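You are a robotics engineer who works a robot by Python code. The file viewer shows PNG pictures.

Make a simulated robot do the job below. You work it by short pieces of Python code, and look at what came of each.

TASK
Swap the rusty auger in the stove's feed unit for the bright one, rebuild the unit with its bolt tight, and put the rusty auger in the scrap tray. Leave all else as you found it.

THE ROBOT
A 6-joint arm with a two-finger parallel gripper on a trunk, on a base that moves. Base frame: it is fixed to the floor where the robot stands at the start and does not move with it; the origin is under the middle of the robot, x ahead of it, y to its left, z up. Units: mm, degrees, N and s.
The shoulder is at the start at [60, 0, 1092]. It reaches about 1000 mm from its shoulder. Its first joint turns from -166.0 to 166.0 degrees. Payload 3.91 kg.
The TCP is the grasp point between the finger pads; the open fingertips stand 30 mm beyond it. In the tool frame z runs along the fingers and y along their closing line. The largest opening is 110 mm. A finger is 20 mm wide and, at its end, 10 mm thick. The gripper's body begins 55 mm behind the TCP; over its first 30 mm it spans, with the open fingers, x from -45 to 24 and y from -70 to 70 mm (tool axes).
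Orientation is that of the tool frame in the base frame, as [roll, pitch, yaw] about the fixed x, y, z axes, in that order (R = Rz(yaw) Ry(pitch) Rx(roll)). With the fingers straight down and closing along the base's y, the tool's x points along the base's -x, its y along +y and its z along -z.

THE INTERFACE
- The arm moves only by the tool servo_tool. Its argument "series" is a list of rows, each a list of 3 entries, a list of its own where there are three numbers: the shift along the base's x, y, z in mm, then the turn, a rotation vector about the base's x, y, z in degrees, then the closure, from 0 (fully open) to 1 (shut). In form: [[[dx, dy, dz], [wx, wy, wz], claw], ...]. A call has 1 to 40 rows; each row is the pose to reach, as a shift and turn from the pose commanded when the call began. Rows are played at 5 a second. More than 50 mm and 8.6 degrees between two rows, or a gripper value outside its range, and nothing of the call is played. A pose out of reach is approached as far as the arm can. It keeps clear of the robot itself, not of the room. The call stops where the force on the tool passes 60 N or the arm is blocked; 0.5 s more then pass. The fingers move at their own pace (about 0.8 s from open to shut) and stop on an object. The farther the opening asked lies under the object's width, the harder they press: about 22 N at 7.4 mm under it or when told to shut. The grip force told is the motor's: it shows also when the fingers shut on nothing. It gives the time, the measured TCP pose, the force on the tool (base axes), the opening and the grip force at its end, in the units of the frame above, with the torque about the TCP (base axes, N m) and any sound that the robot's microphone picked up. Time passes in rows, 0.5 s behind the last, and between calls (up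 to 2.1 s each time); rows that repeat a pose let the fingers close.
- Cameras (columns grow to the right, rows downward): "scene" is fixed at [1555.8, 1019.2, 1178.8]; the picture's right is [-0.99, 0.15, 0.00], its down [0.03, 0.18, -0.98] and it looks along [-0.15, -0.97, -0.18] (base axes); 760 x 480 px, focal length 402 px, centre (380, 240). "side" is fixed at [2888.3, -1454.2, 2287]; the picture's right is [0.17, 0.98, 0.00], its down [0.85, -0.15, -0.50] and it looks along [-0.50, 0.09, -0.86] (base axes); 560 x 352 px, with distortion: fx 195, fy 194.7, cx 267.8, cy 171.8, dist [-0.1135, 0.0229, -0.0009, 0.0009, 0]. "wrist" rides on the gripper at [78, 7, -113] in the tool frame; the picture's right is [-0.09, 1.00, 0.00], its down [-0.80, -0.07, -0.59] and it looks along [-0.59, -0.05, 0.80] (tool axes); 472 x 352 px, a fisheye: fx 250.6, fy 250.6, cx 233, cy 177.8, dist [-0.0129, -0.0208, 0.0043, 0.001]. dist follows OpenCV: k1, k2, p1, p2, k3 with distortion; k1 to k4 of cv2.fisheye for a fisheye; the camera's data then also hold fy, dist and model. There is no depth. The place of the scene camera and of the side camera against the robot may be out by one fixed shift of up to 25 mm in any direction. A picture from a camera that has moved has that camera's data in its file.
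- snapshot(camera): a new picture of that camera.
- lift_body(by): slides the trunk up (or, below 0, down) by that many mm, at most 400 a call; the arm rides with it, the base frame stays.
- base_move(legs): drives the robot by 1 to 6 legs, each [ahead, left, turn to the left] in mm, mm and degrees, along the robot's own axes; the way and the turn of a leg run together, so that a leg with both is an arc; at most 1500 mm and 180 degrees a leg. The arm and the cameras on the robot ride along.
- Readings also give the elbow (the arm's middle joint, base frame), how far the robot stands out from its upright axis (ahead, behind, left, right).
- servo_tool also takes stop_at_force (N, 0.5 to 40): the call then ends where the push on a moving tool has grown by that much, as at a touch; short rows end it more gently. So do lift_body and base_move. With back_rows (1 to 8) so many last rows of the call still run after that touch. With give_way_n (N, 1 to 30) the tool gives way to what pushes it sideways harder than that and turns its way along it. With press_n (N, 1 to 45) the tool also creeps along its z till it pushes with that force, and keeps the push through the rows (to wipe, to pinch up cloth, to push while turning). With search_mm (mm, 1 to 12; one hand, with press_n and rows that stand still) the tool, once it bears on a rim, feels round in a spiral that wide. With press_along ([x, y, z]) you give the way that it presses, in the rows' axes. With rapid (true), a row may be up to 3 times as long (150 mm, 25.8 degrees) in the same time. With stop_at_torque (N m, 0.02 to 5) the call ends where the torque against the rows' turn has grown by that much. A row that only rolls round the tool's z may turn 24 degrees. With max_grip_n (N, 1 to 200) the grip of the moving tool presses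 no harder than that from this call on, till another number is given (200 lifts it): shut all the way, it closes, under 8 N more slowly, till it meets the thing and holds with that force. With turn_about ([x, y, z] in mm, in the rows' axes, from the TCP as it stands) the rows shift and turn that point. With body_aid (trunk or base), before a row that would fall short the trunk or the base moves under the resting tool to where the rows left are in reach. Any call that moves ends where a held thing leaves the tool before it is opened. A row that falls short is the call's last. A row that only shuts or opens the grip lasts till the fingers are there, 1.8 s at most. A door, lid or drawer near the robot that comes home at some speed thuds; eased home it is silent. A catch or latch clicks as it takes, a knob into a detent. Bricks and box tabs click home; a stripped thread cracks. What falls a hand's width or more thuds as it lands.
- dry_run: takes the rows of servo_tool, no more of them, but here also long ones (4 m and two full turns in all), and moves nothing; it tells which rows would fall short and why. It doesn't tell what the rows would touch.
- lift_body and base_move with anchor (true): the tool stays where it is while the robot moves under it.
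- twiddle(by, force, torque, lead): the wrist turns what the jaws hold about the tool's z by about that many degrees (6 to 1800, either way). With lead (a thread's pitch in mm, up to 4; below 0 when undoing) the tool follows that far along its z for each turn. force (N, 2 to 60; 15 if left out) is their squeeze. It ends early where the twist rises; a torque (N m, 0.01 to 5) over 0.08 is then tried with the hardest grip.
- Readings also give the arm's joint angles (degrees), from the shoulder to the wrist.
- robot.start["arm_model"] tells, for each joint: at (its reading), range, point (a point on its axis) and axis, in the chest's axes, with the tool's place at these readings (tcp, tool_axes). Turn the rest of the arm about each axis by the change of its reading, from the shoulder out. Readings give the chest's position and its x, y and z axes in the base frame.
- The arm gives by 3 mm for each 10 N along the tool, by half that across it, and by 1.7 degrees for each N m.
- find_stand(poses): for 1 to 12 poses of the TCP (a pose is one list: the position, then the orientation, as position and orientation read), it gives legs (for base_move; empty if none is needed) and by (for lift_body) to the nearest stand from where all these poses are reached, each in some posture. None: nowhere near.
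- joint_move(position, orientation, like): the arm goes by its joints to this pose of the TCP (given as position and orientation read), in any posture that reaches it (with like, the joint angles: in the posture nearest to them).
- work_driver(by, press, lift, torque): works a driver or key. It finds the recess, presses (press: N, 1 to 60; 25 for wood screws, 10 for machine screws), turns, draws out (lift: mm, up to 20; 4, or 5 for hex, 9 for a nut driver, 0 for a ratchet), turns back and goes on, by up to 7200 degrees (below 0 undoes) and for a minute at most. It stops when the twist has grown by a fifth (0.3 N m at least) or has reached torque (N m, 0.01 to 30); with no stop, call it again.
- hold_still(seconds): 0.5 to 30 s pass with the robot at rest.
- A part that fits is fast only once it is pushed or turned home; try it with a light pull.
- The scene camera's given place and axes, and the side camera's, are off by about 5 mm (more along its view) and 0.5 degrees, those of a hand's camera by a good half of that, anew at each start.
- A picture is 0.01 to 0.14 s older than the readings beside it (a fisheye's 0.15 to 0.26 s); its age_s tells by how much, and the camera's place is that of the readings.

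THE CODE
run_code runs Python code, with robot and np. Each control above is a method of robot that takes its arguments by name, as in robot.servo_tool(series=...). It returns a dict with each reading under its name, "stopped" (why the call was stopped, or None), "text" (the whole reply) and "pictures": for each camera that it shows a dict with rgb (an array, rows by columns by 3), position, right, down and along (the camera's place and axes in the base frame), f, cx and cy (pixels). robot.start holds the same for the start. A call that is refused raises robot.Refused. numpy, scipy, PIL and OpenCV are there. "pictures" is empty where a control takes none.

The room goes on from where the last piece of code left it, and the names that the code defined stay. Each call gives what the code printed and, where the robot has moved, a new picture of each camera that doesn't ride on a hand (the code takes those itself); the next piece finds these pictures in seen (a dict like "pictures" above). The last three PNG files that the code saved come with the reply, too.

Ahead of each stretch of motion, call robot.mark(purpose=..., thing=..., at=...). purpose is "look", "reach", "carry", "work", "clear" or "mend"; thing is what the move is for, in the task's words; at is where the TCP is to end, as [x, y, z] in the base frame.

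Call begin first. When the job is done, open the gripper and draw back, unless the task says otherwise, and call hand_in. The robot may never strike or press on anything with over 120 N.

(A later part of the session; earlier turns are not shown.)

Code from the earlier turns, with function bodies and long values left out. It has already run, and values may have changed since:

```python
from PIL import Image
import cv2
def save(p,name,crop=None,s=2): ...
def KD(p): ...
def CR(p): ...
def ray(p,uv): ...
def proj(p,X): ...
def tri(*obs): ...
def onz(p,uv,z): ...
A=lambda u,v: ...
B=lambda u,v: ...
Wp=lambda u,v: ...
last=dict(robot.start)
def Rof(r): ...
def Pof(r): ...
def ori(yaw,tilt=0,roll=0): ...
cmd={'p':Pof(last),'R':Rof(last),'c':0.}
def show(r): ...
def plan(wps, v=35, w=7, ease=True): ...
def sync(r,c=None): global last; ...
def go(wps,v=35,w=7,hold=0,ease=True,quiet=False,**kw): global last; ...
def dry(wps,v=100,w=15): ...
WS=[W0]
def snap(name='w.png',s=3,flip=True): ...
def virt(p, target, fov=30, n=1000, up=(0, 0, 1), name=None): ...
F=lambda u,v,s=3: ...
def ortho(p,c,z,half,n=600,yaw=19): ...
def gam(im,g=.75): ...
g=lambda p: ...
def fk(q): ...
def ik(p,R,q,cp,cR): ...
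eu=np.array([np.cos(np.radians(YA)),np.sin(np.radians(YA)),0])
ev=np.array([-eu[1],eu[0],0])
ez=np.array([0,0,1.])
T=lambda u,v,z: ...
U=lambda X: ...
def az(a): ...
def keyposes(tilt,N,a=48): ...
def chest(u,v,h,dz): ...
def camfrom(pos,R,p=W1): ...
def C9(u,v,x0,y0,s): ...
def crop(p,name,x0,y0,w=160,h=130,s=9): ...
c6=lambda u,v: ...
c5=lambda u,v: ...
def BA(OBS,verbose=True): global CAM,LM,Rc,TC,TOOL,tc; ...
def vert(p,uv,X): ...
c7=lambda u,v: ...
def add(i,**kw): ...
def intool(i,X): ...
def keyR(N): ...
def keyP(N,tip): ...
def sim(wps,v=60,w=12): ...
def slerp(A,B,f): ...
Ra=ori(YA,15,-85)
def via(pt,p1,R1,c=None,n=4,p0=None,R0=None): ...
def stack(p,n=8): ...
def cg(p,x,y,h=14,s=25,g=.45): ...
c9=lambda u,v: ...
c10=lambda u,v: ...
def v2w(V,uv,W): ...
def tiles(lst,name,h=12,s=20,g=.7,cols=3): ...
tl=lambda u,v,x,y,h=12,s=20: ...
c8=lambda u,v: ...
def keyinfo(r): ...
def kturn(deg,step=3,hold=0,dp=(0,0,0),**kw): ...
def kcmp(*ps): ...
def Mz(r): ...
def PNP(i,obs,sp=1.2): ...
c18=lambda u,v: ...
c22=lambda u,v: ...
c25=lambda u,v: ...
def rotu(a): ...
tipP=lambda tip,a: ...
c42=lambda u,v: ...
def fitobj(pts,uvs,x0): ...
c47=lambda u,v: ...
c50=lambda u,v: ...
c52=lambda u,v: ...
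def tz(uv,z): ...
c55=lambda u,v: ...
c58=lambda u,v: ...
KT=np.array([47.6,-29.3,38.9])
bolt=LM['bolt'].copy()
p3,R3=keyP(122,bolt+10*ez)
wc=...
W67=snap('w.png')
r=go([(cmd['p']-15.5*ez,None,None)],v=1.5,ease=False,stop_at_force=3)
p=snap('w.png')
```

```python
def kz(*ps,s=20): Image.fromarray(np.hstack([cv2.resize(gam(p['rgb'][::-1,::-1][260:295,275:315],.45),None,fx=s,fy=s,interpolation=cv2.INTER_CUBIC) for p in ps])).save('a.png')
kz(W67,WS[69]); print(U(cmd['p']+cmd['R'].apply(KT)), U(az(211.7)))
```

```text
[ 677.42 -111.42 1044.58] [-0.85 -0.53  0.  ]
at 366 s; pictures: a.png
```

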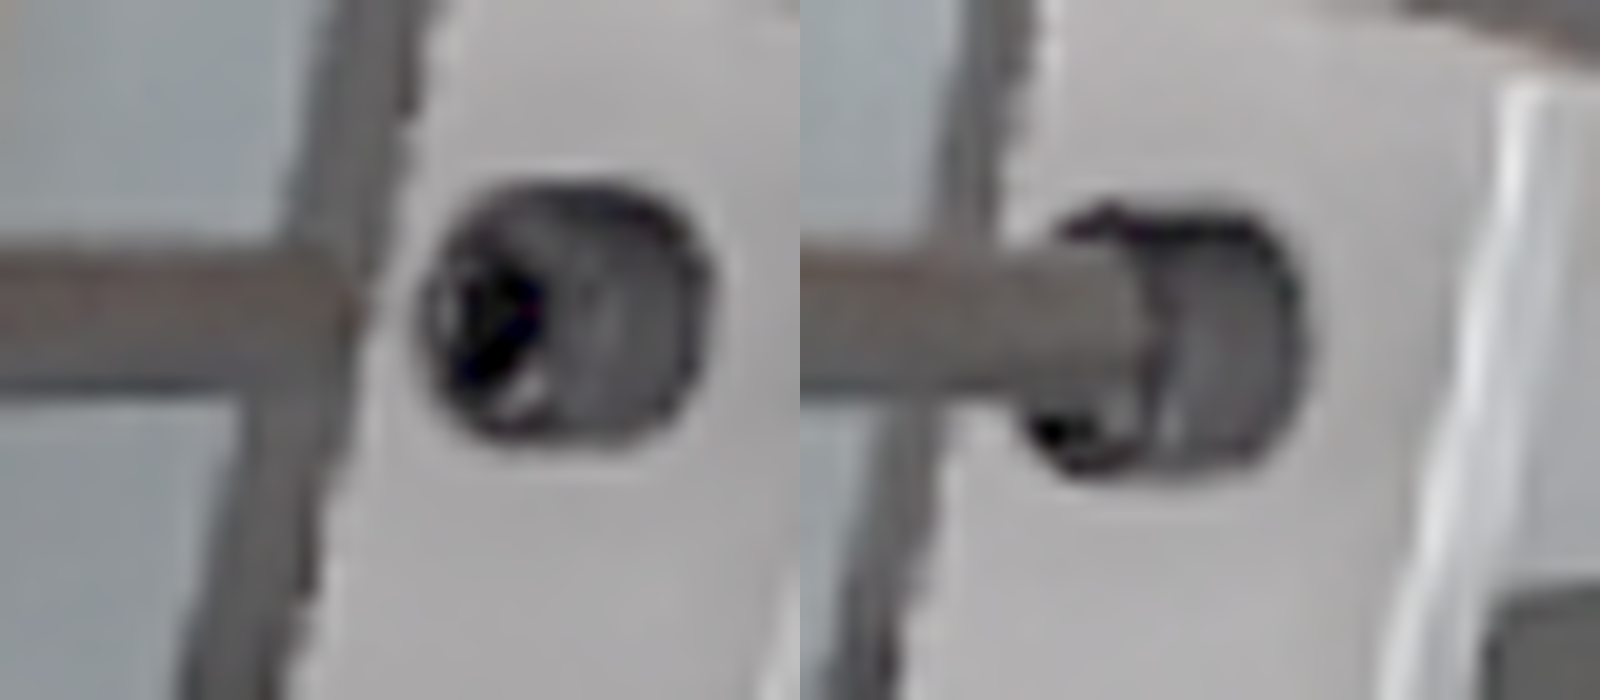

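```python
print(U(-np.array(WS[69]['down'])))
dp=0.9*eu+0.0*ev
pe,Re=keyP(96,T(678.3,-111.5,1040.5))
robot.mark(purpose="work",thing="bolt: seat the hex key and tighten",at=[float(x) for x in pe])
n=10
rows=[[[float(x*min(1,k/2)) for x in dp],[0,0,-2.5*k],1] for k in range(1,n+1)];rows+=[rows[-1]]*2
r=robot.servo_tool(series=rows,turn_about=[float(x) for x in cmd['R'].apply(KT)],press_n=4,press_along=[0,0,-1]);sync(r);show(r);keyinfo(r);print(Mz(r))
p=snap('w.png'); kcmp(W67,p)
```

```text
[ 0.97 -0.05 -0.23]
{'stopped': None, 'position': [626.7, 112.1, 1085.5], 'orientation': [119.3, 0.2, 26.0], 'ft_force': [0.4, -1.8, 4.9], 'moment': [-0.09, -0.05, 0.12], 'grip_width': 4.5, 'gripper_force': 21.9, 'joint angles': [-34.0, 32.7, 0.0, 115.1, -67.1, 69.6, -124.4]}
  > mean force: [0.73, -2.1, 4.53]
  > joints allow a turn about the tool's z of: [290.0, -40.0]
N 97.0 tip [ 678.53 -111.7  1040.75] F(N,L,z) [-2.21  0.26  4.53] M@tip [ 0.2  -0.08  0.23] w 4.5 None
0.2299110896857606
W 70
at 369 s; pictures: scene, side, w.png, a.png
```

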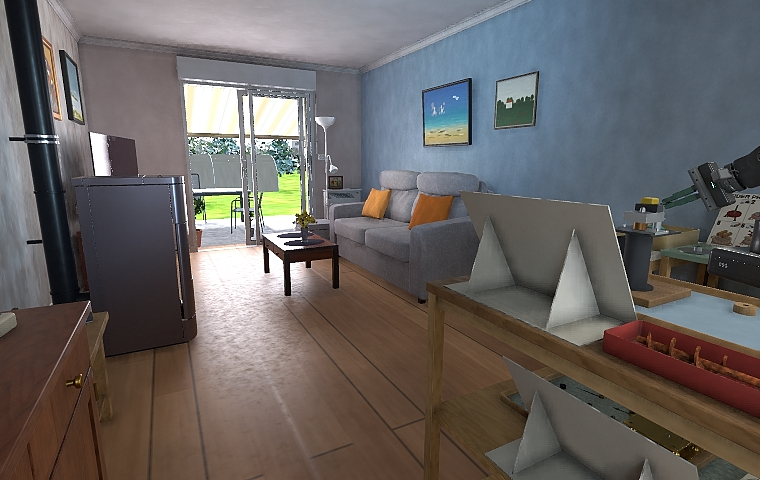

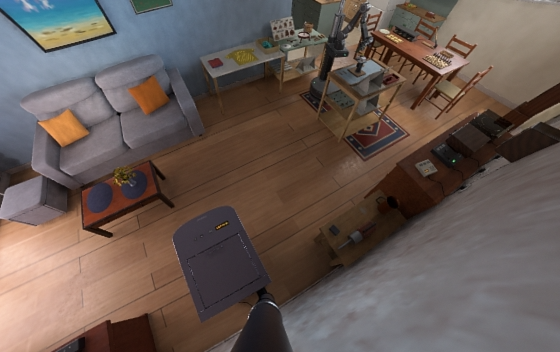

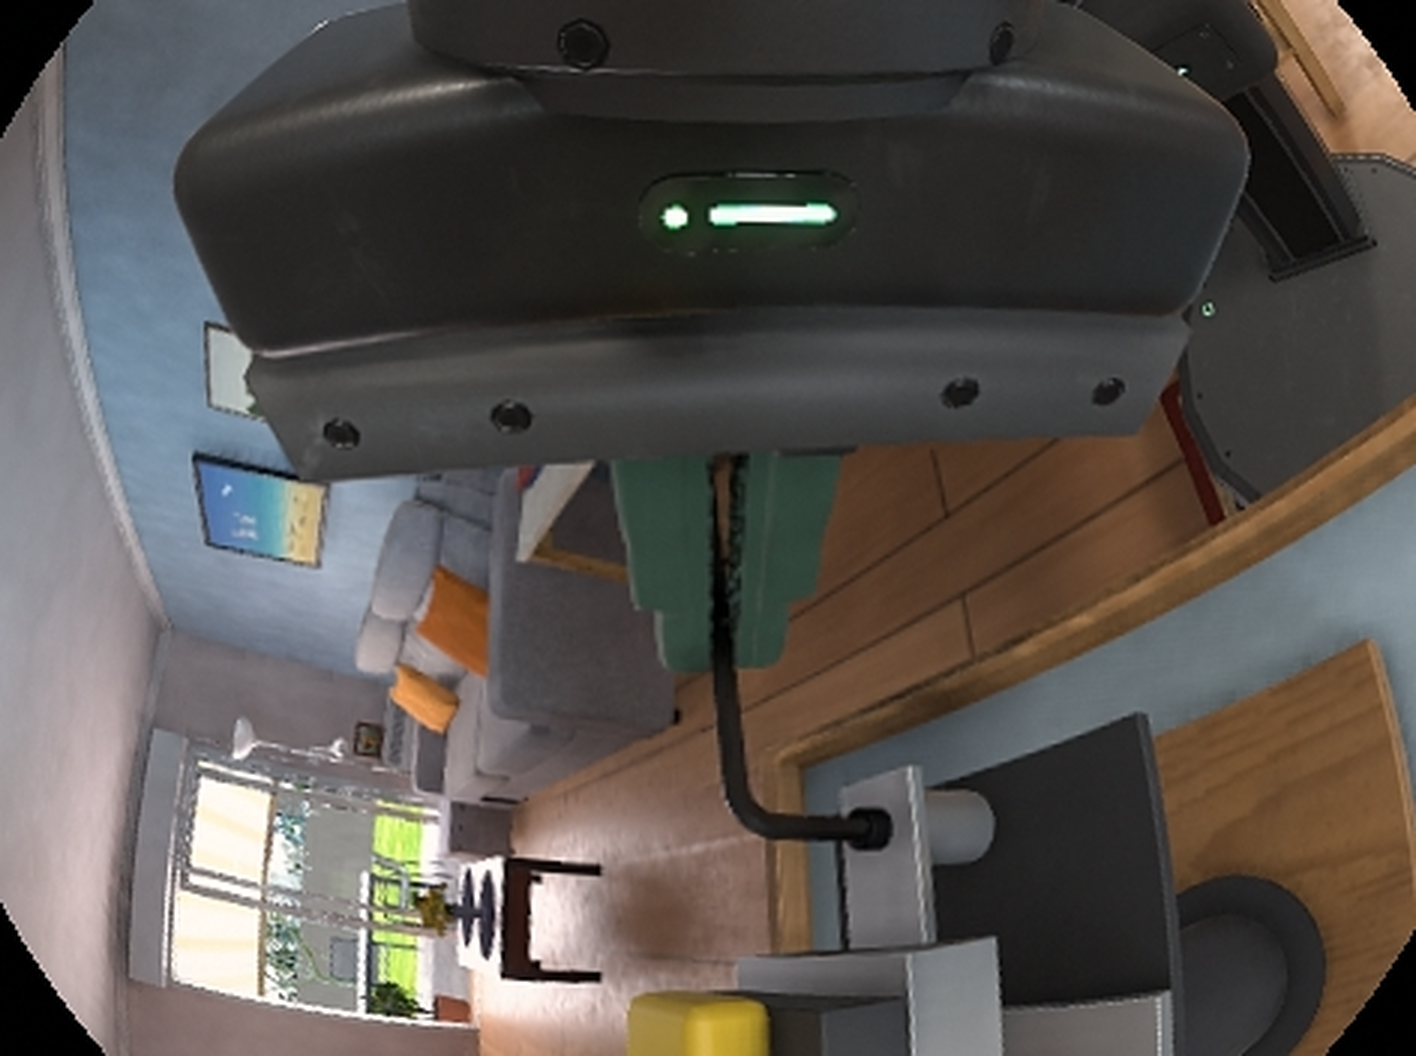

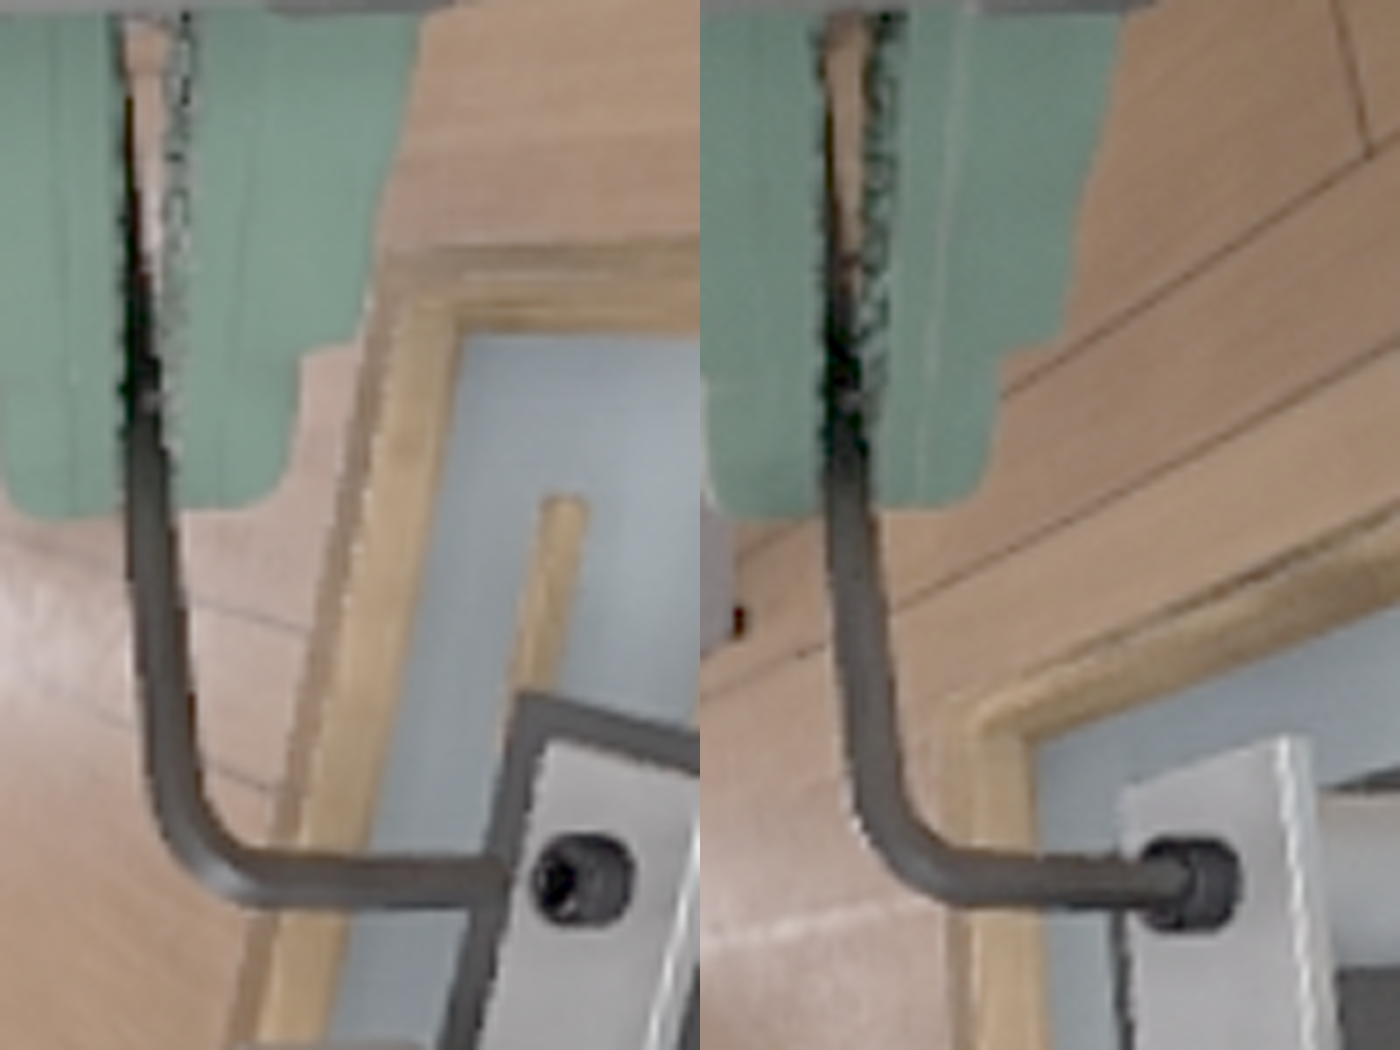

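```python
pe,Re=keyP(90,T(678.5,-111.7,1040.7))
robot.mark(purpose="work",thing="bolt: tighten with the hex key",at=[float(x) for x in pe])
r=kturn(-6,step=1.5,hold=3,press_n=3,press_along=[0,0,-1]);print(Mz(r))
p=snap('w.png'); kcmp(W67,p)
```

```text
{'stopped': None, 'position': [626.7, 118.2, 1085.4], 'orientation': [119.2, 0.2, 20.2], 'ft_force': [0.8, -3.0, 5.0], 'moment': [-0.15, -0.04, 0.1], 'grip_width': 4.5, 'gripper_force': 22.1, 'joint angles': [-35.0, 34.5, 0.0, 111.2, -61.2, 74.0, -124.7]}
  > mean force: [1.04, -2.67, 2.87]
  > joints allow a turn about the tool's z of: [290.0, -40.0]
N 91.2 tip [ 678.88 -110.94 1040.68] F(N,L,z) [-2.86 -0.05  2.87] M@tip [ 0.15 -0.03  0.23] w 4.5 None
0.23485873826141268
W 71
at 370 s; pictures: scene, side, w.png, a.png
```

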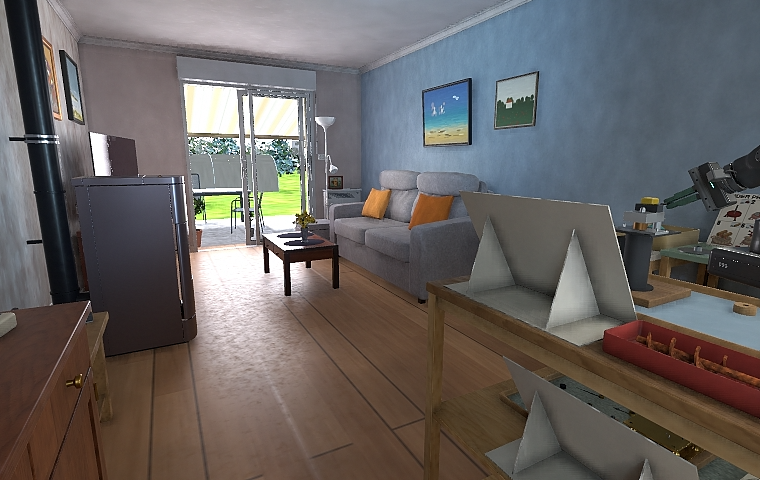

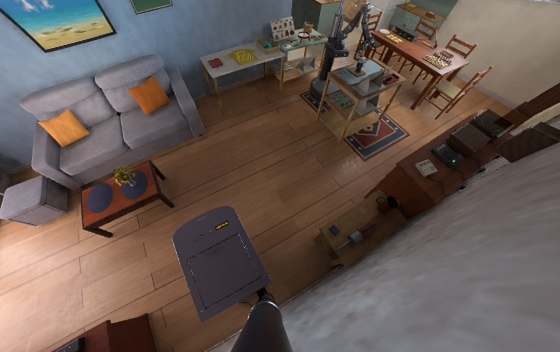

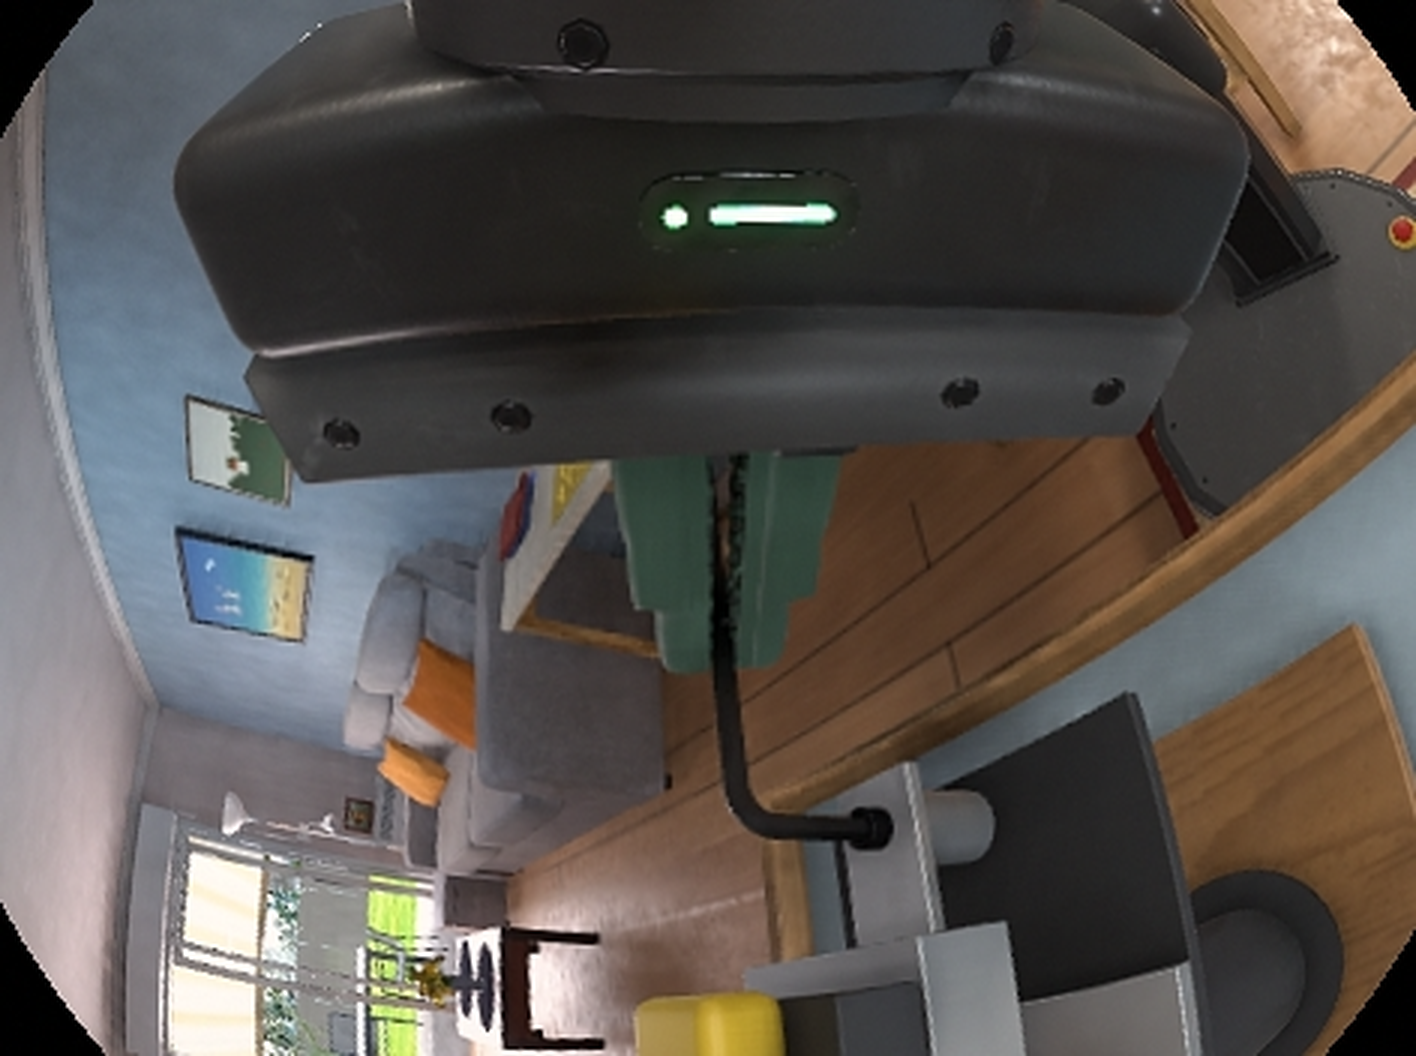

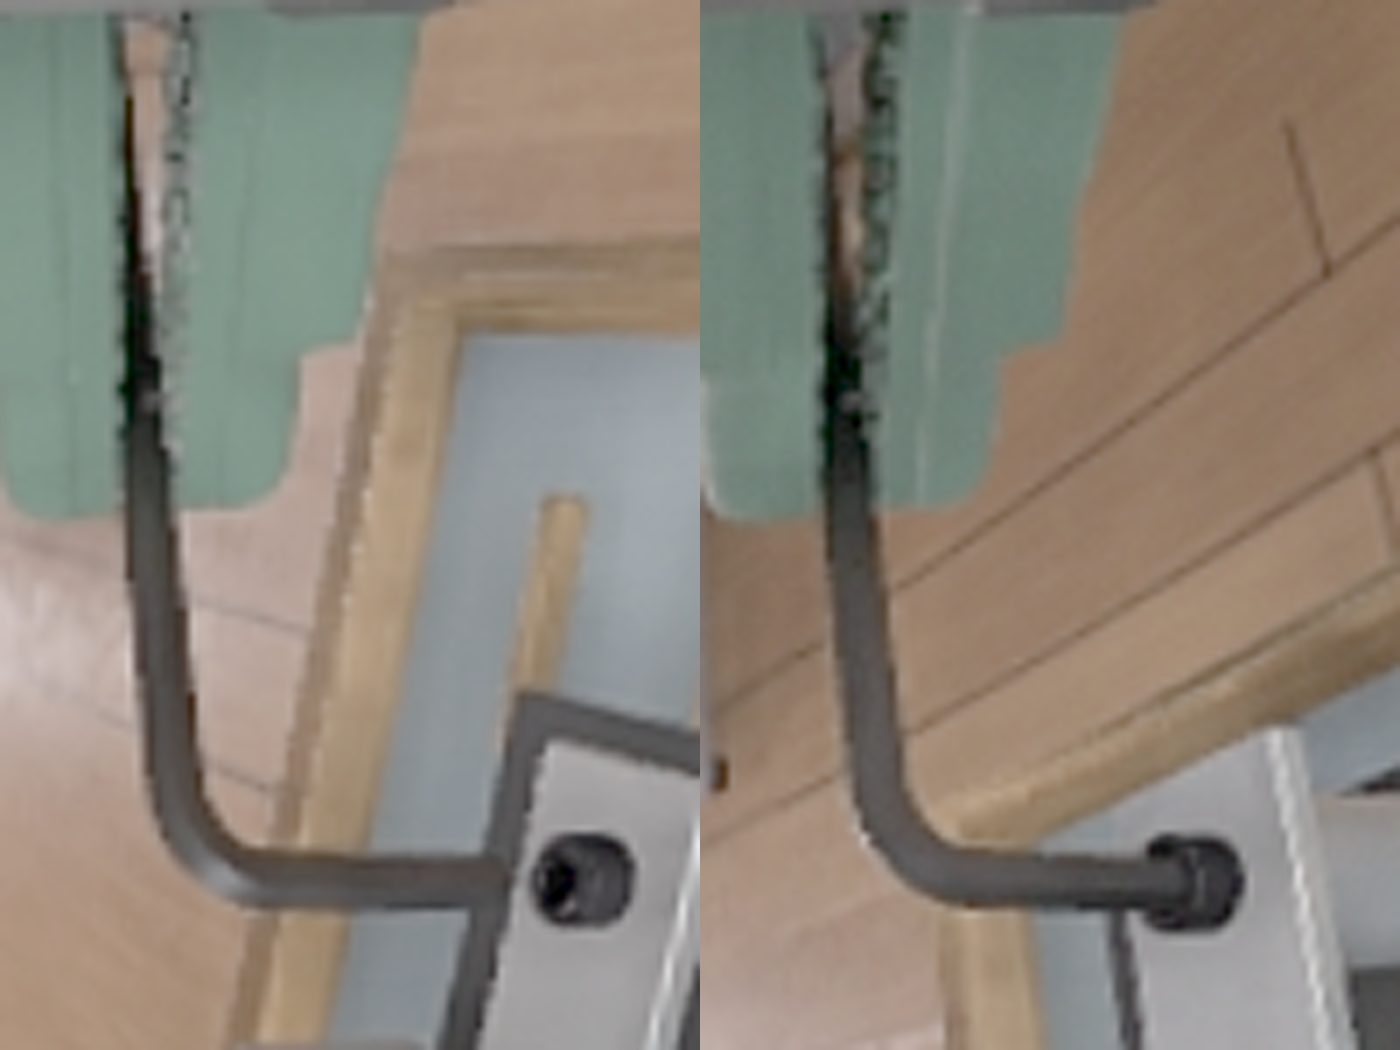

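```python
pe,Re=keyP(76,T(678.5,-111.7,1040.7))
robot.mark(purpose="work",thing="bolt: tighten with the hex key",at=[float(x) for x in pe])
r=kturn(-15,step=1.5,hold=3,dp=-0.4*ev-0.2*eu,press_n=3,press_along=[0,0,-1],stop_at_torque=0.2);print(Mz(r))
p=snap('w.png'); kcmp(W67,p)
```

```text
{'stopped': None, 'position': [629.2, 128.9, 1085.9], 'orientation': [119.0, 0.4, 5.0], 'ft_force': [1.6, -4.5, 2.2], 'moment': [-0.09, 0.09, 0.2], 'grip_width': 4.6, 'gripper_force': 21.8, 'joint angles': [-35.3, 39.2, 0.0, 100.9, -49.2, 85.2, -124.1]}
  > mean force: [1.77, -4.4, 2.65]
  > joints allow a turn about the tool's z of: [290.0, -40.0]
N 76.0 tip [ 677.98 -113.64 1041.08] F(N,L,z) [-4.54 -1.38  2.65] M@tip [ 0.28 -0.17  0.39] w 4.6 None
0.3872274362531493
W 72
at 374 s; pictures: scene, side, w.png, a.png
```

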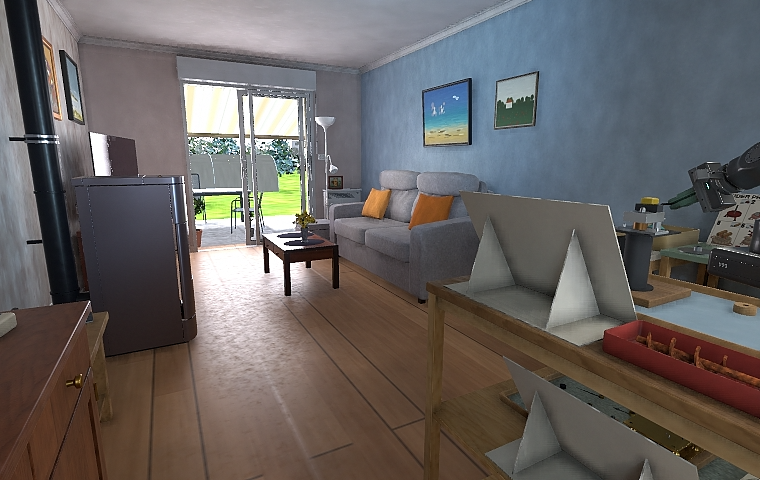

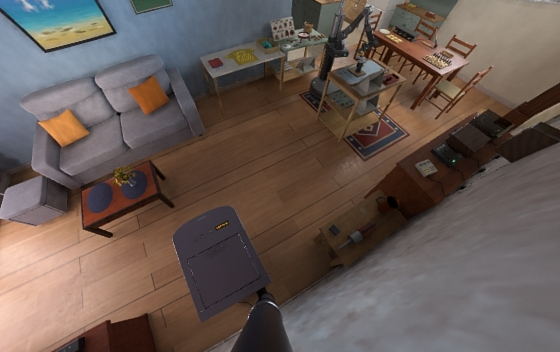

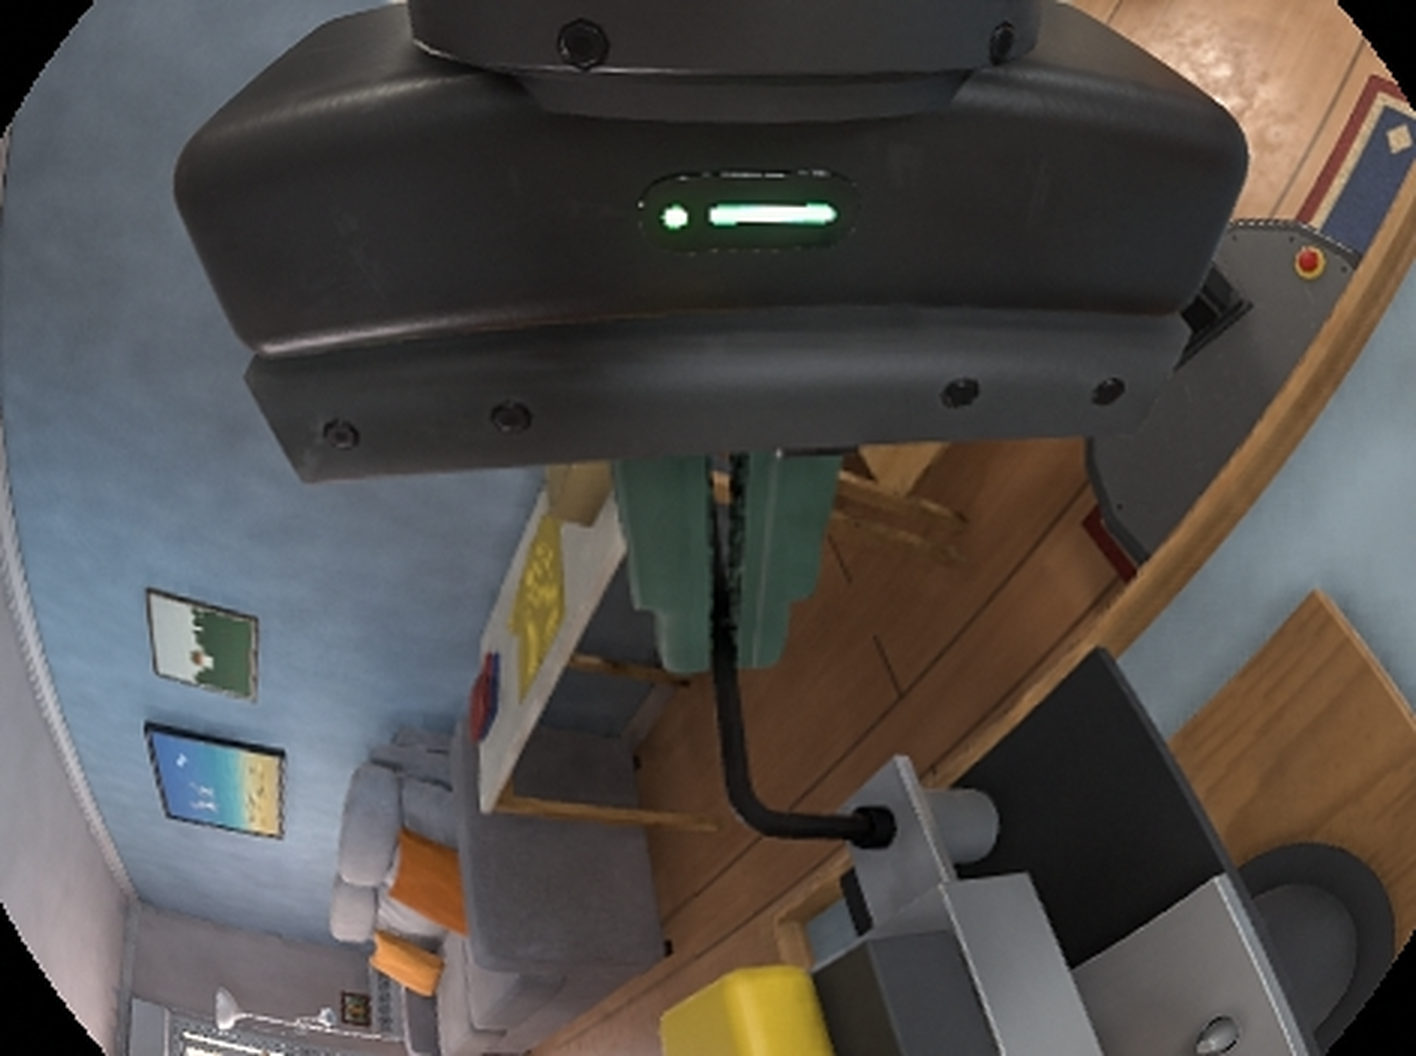

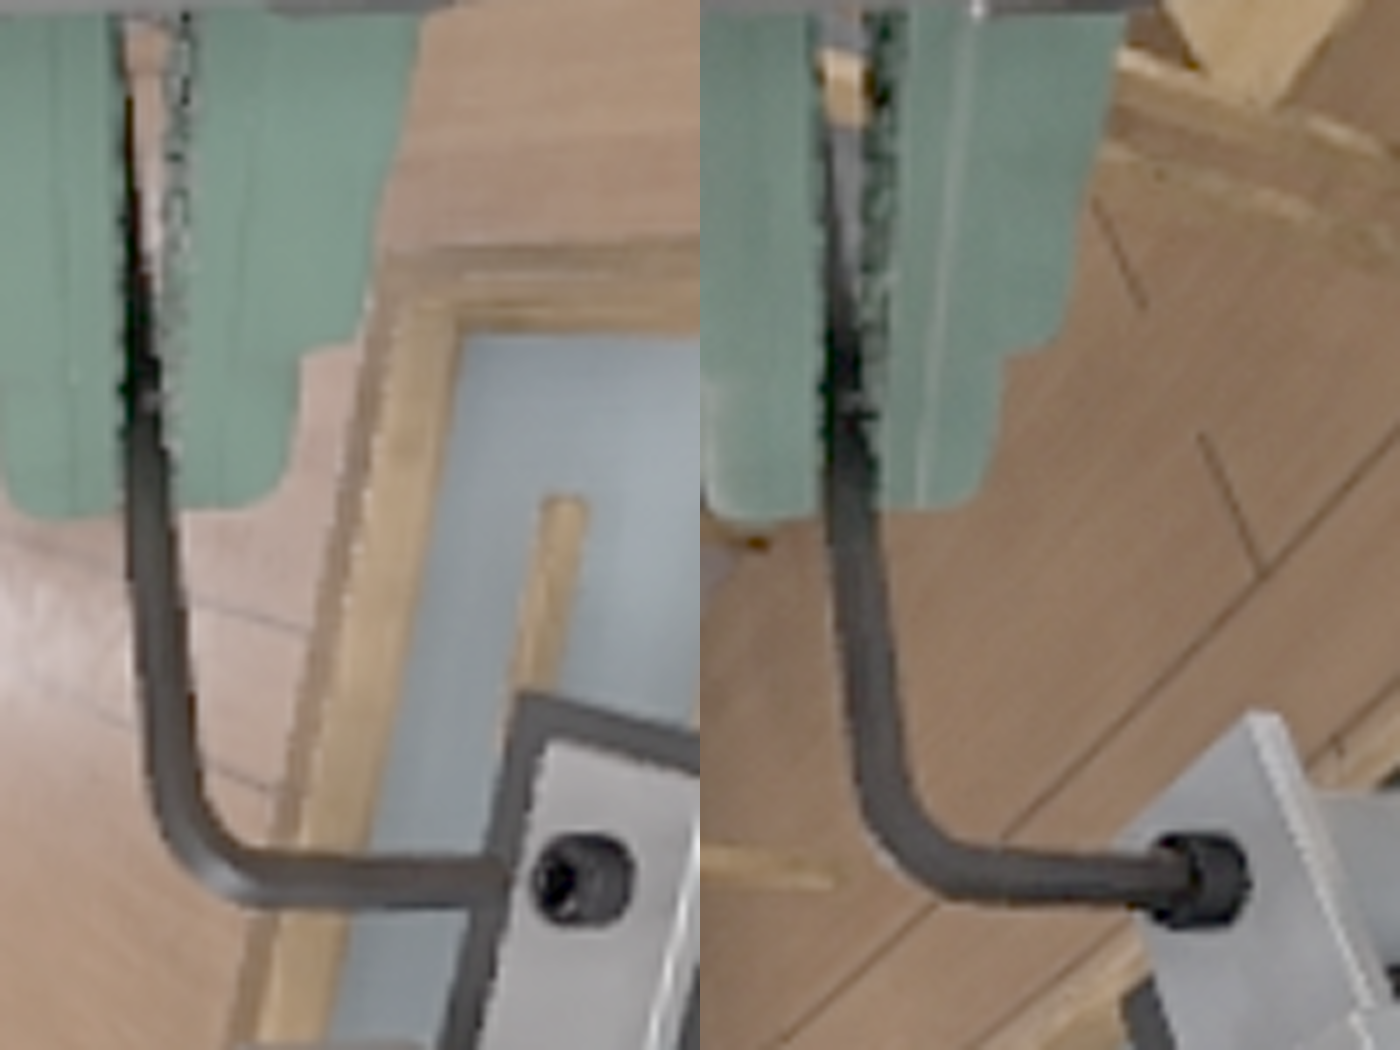

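```python
pe,Re=keyP(65,T(678.3,-113.0,1040.7))
robot.mark(purpose="work",thing="bolt: tighten with the hex key",at=[float(x) for x in pe])
r=kturn(-11,step=1.4,hold=3,press_n=4,press_along=[0,0,-1],stop_at_torque=0.2);print(Mz(r));print(r['text'])
p=snap('w.png'); kcmp(W67,p)
```

```text
{'stopped': None, 'position': [632.7, 138.4, 1086.2], 'orientation': [119.2, 0.9, -5.6], 'ft_force': [0.6, -5.4, 3.0], 'moment': [-0.1, 0.14, 0.26], 'grip_width': 4.6, 'gripper_force': 22.0, 'joint angles': [-34.2, 42.3, 0.0, 93.4, -41.8, 92.6, -123.1]}
  > mean force: [0.55, -5.85, 3.56]
  > joints allow a turn about the tool's z of: [290.0, -50.0]
N 65.4 tip [ 677.74 -112.53 1040.9 ] F(N,L,z) [-5.77 -1.12  3.56] M@tip [ 0.35 -0.22  0.51] w 4.6 None
0.5085183617565567
time_s: 376.8
position: [632.7, 138.4, 1086.2]
orientation: [119.2, 0.9, -5.6]
ft_force: [0.6, -5.4, 3.0]
mean force: [0.55, -5.85, 3.56]
moment: [-0.1, 0.14, 0.26]
grip_width: 4.6
gripper_force: 22.0
joint angles: [-34.2, 42.3, 0.0, 93.4, -41.8, 92.6, -123.1]
elbow: [419.0, 215.1, 1446.2]
joints allow a turn about the tool's z of: [290.0, -50.0]
trunk travel left (down, up): [-507.0, 33.0]
robot x, y, heading: [150.3, 75.8, 0.3]
stands out: [597.0, 280.0, 320.0, 280.0]
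chest position: [151.7, 75.8, 1096.9]
chest axes: [[1.0, 0.001, -0.001], [-0.001, 1.0, -0.0002], [0.001, 0.0002, 1.0]]
W 73
at 377 s; pictures: scene, side, w.png, a.png
```

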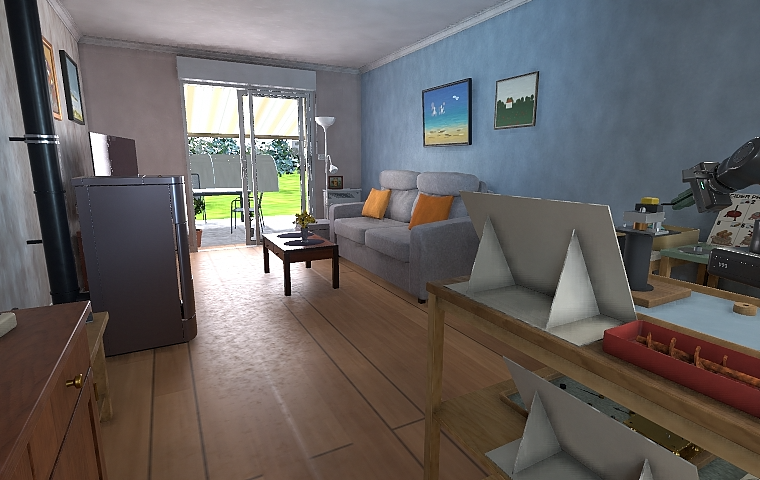

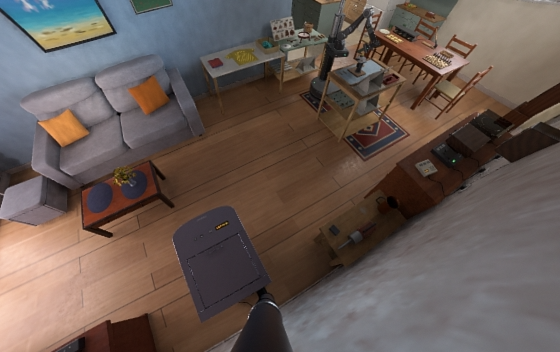

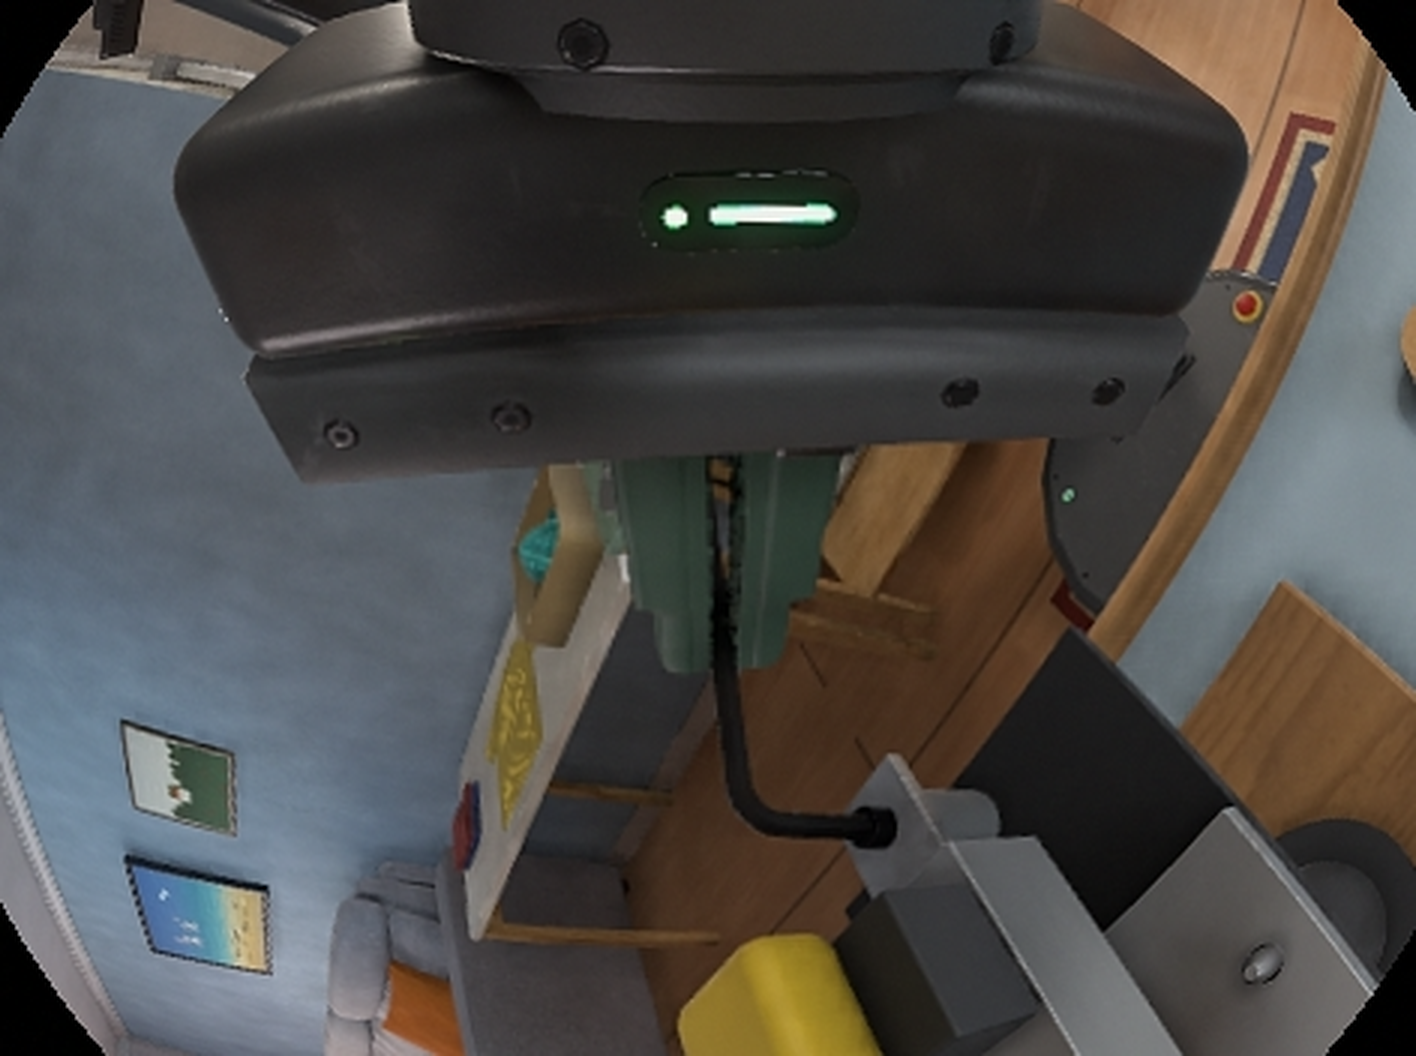

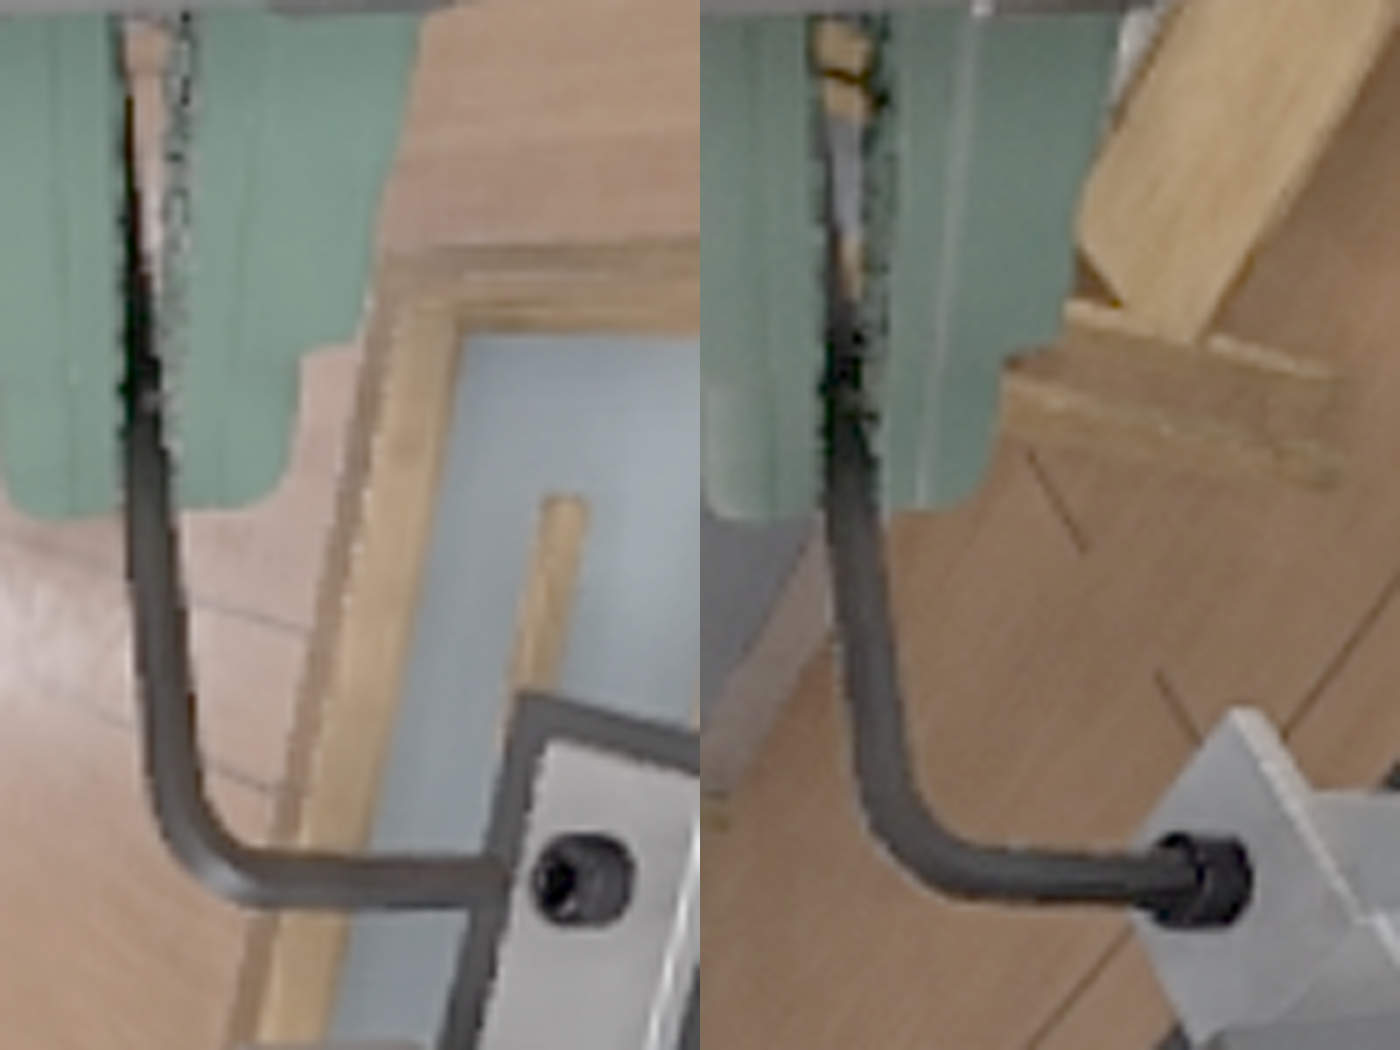

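```python
ims=[]
for i,p in enumerate(WS):
    a=cv2.resize(p['rgb'][::-1,::-1].copy(),(188,140),interpolation=cv2.INTER_AREA); cv2.putText(a,str(i),(70,22),0,.7,(255,255,0),2); ims.append(a)
while len(ims)%9: ims.append(np.zeros_like(ims[0]))
Image.fromarray(np.vstack([np.hstack(ims[i:i+9]) for i in range(0,len(ims),9)])).save('a.png')
```

```text
at 377 s; pictures: a.png
```

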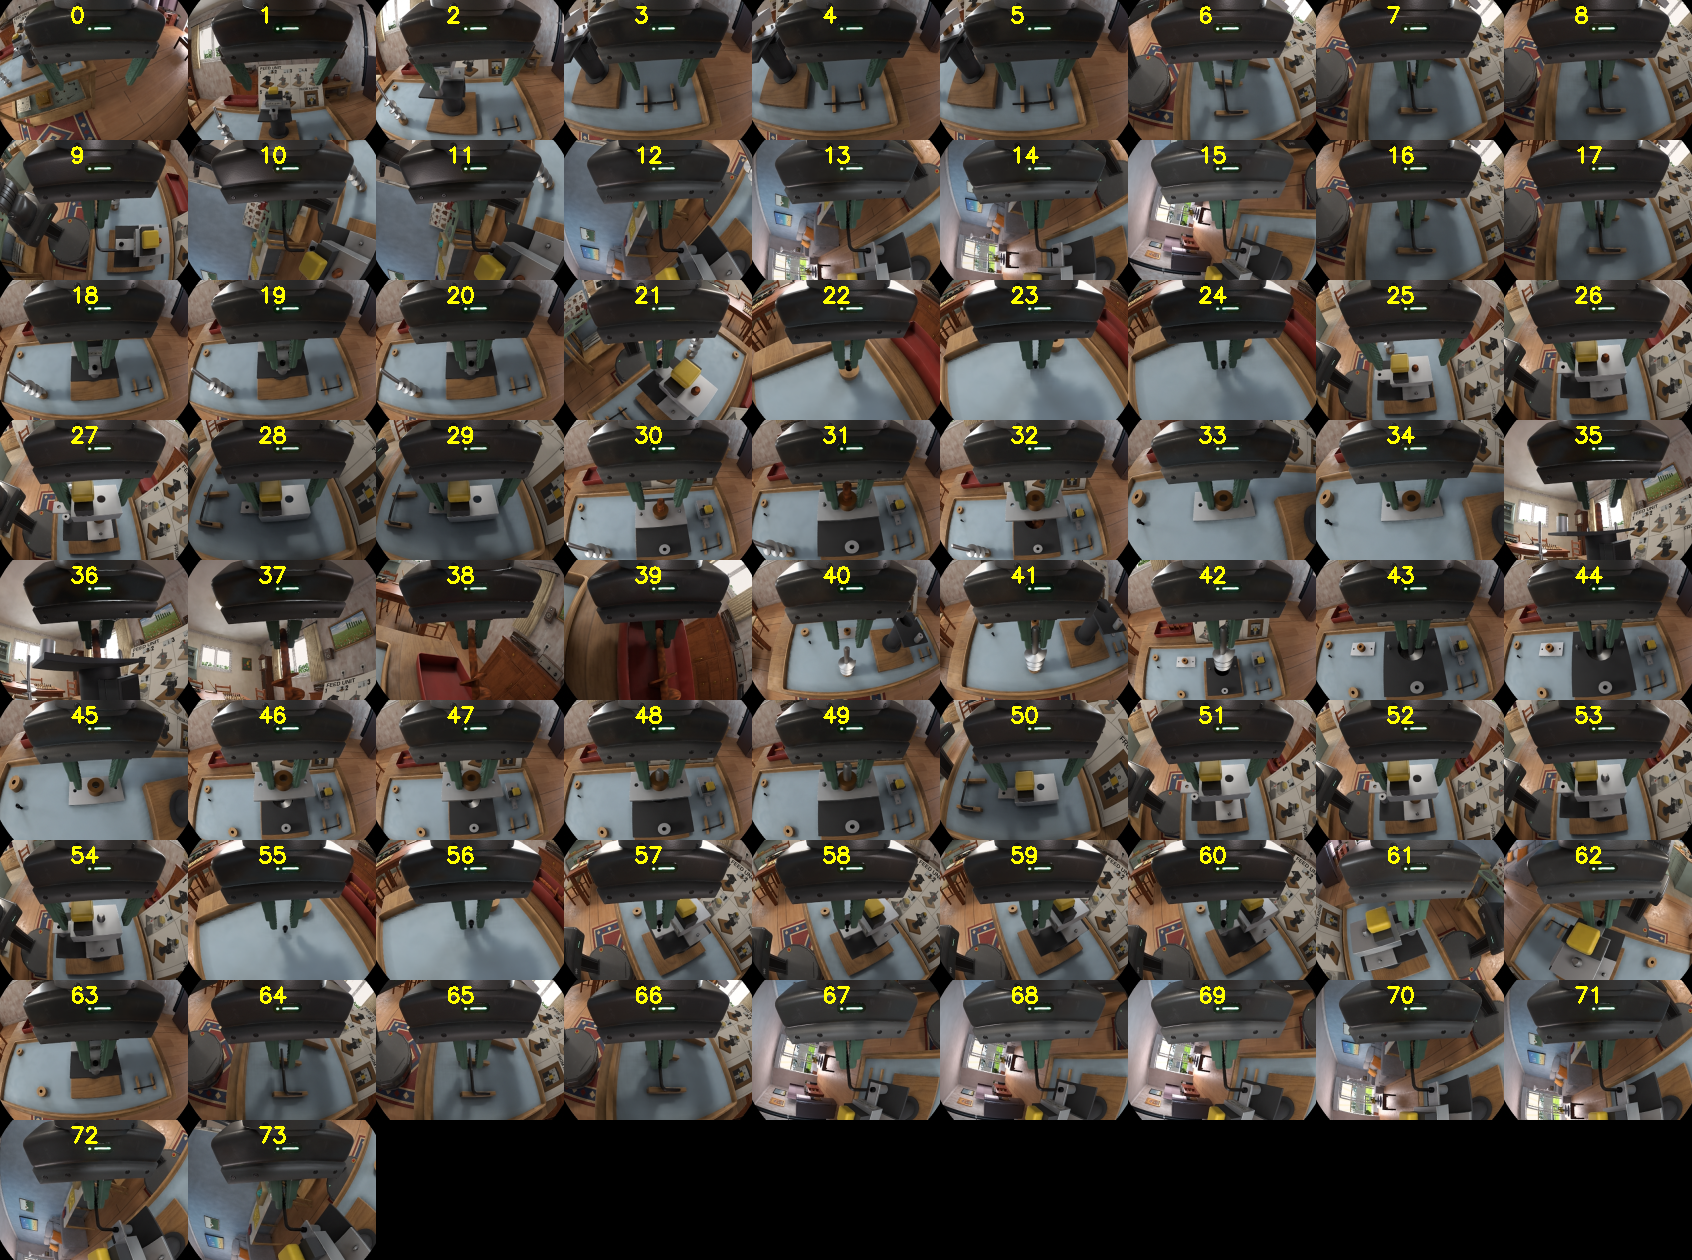

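```python
a=WS[1]['rgb'][::-1,::-1][150:290,160:350]
Image.fromarray(cv2.resize(a,None,fx=7,fy=7,interpolation=cv2.INTER_CUBIC)).save('a.png')
b=np.hstack([WS[i]['rgb'][::-1,::-1][20:352,300:472] for i in (27,57,64)])
Image.fromarray(cv2.resize(gam(b,.7),None,fx=3.3,fy=3.3,interpolation=cv2.INTER_CUBIC)).save('b.png')
```

```text
at 377 s; pictures: a.png, b.png
```

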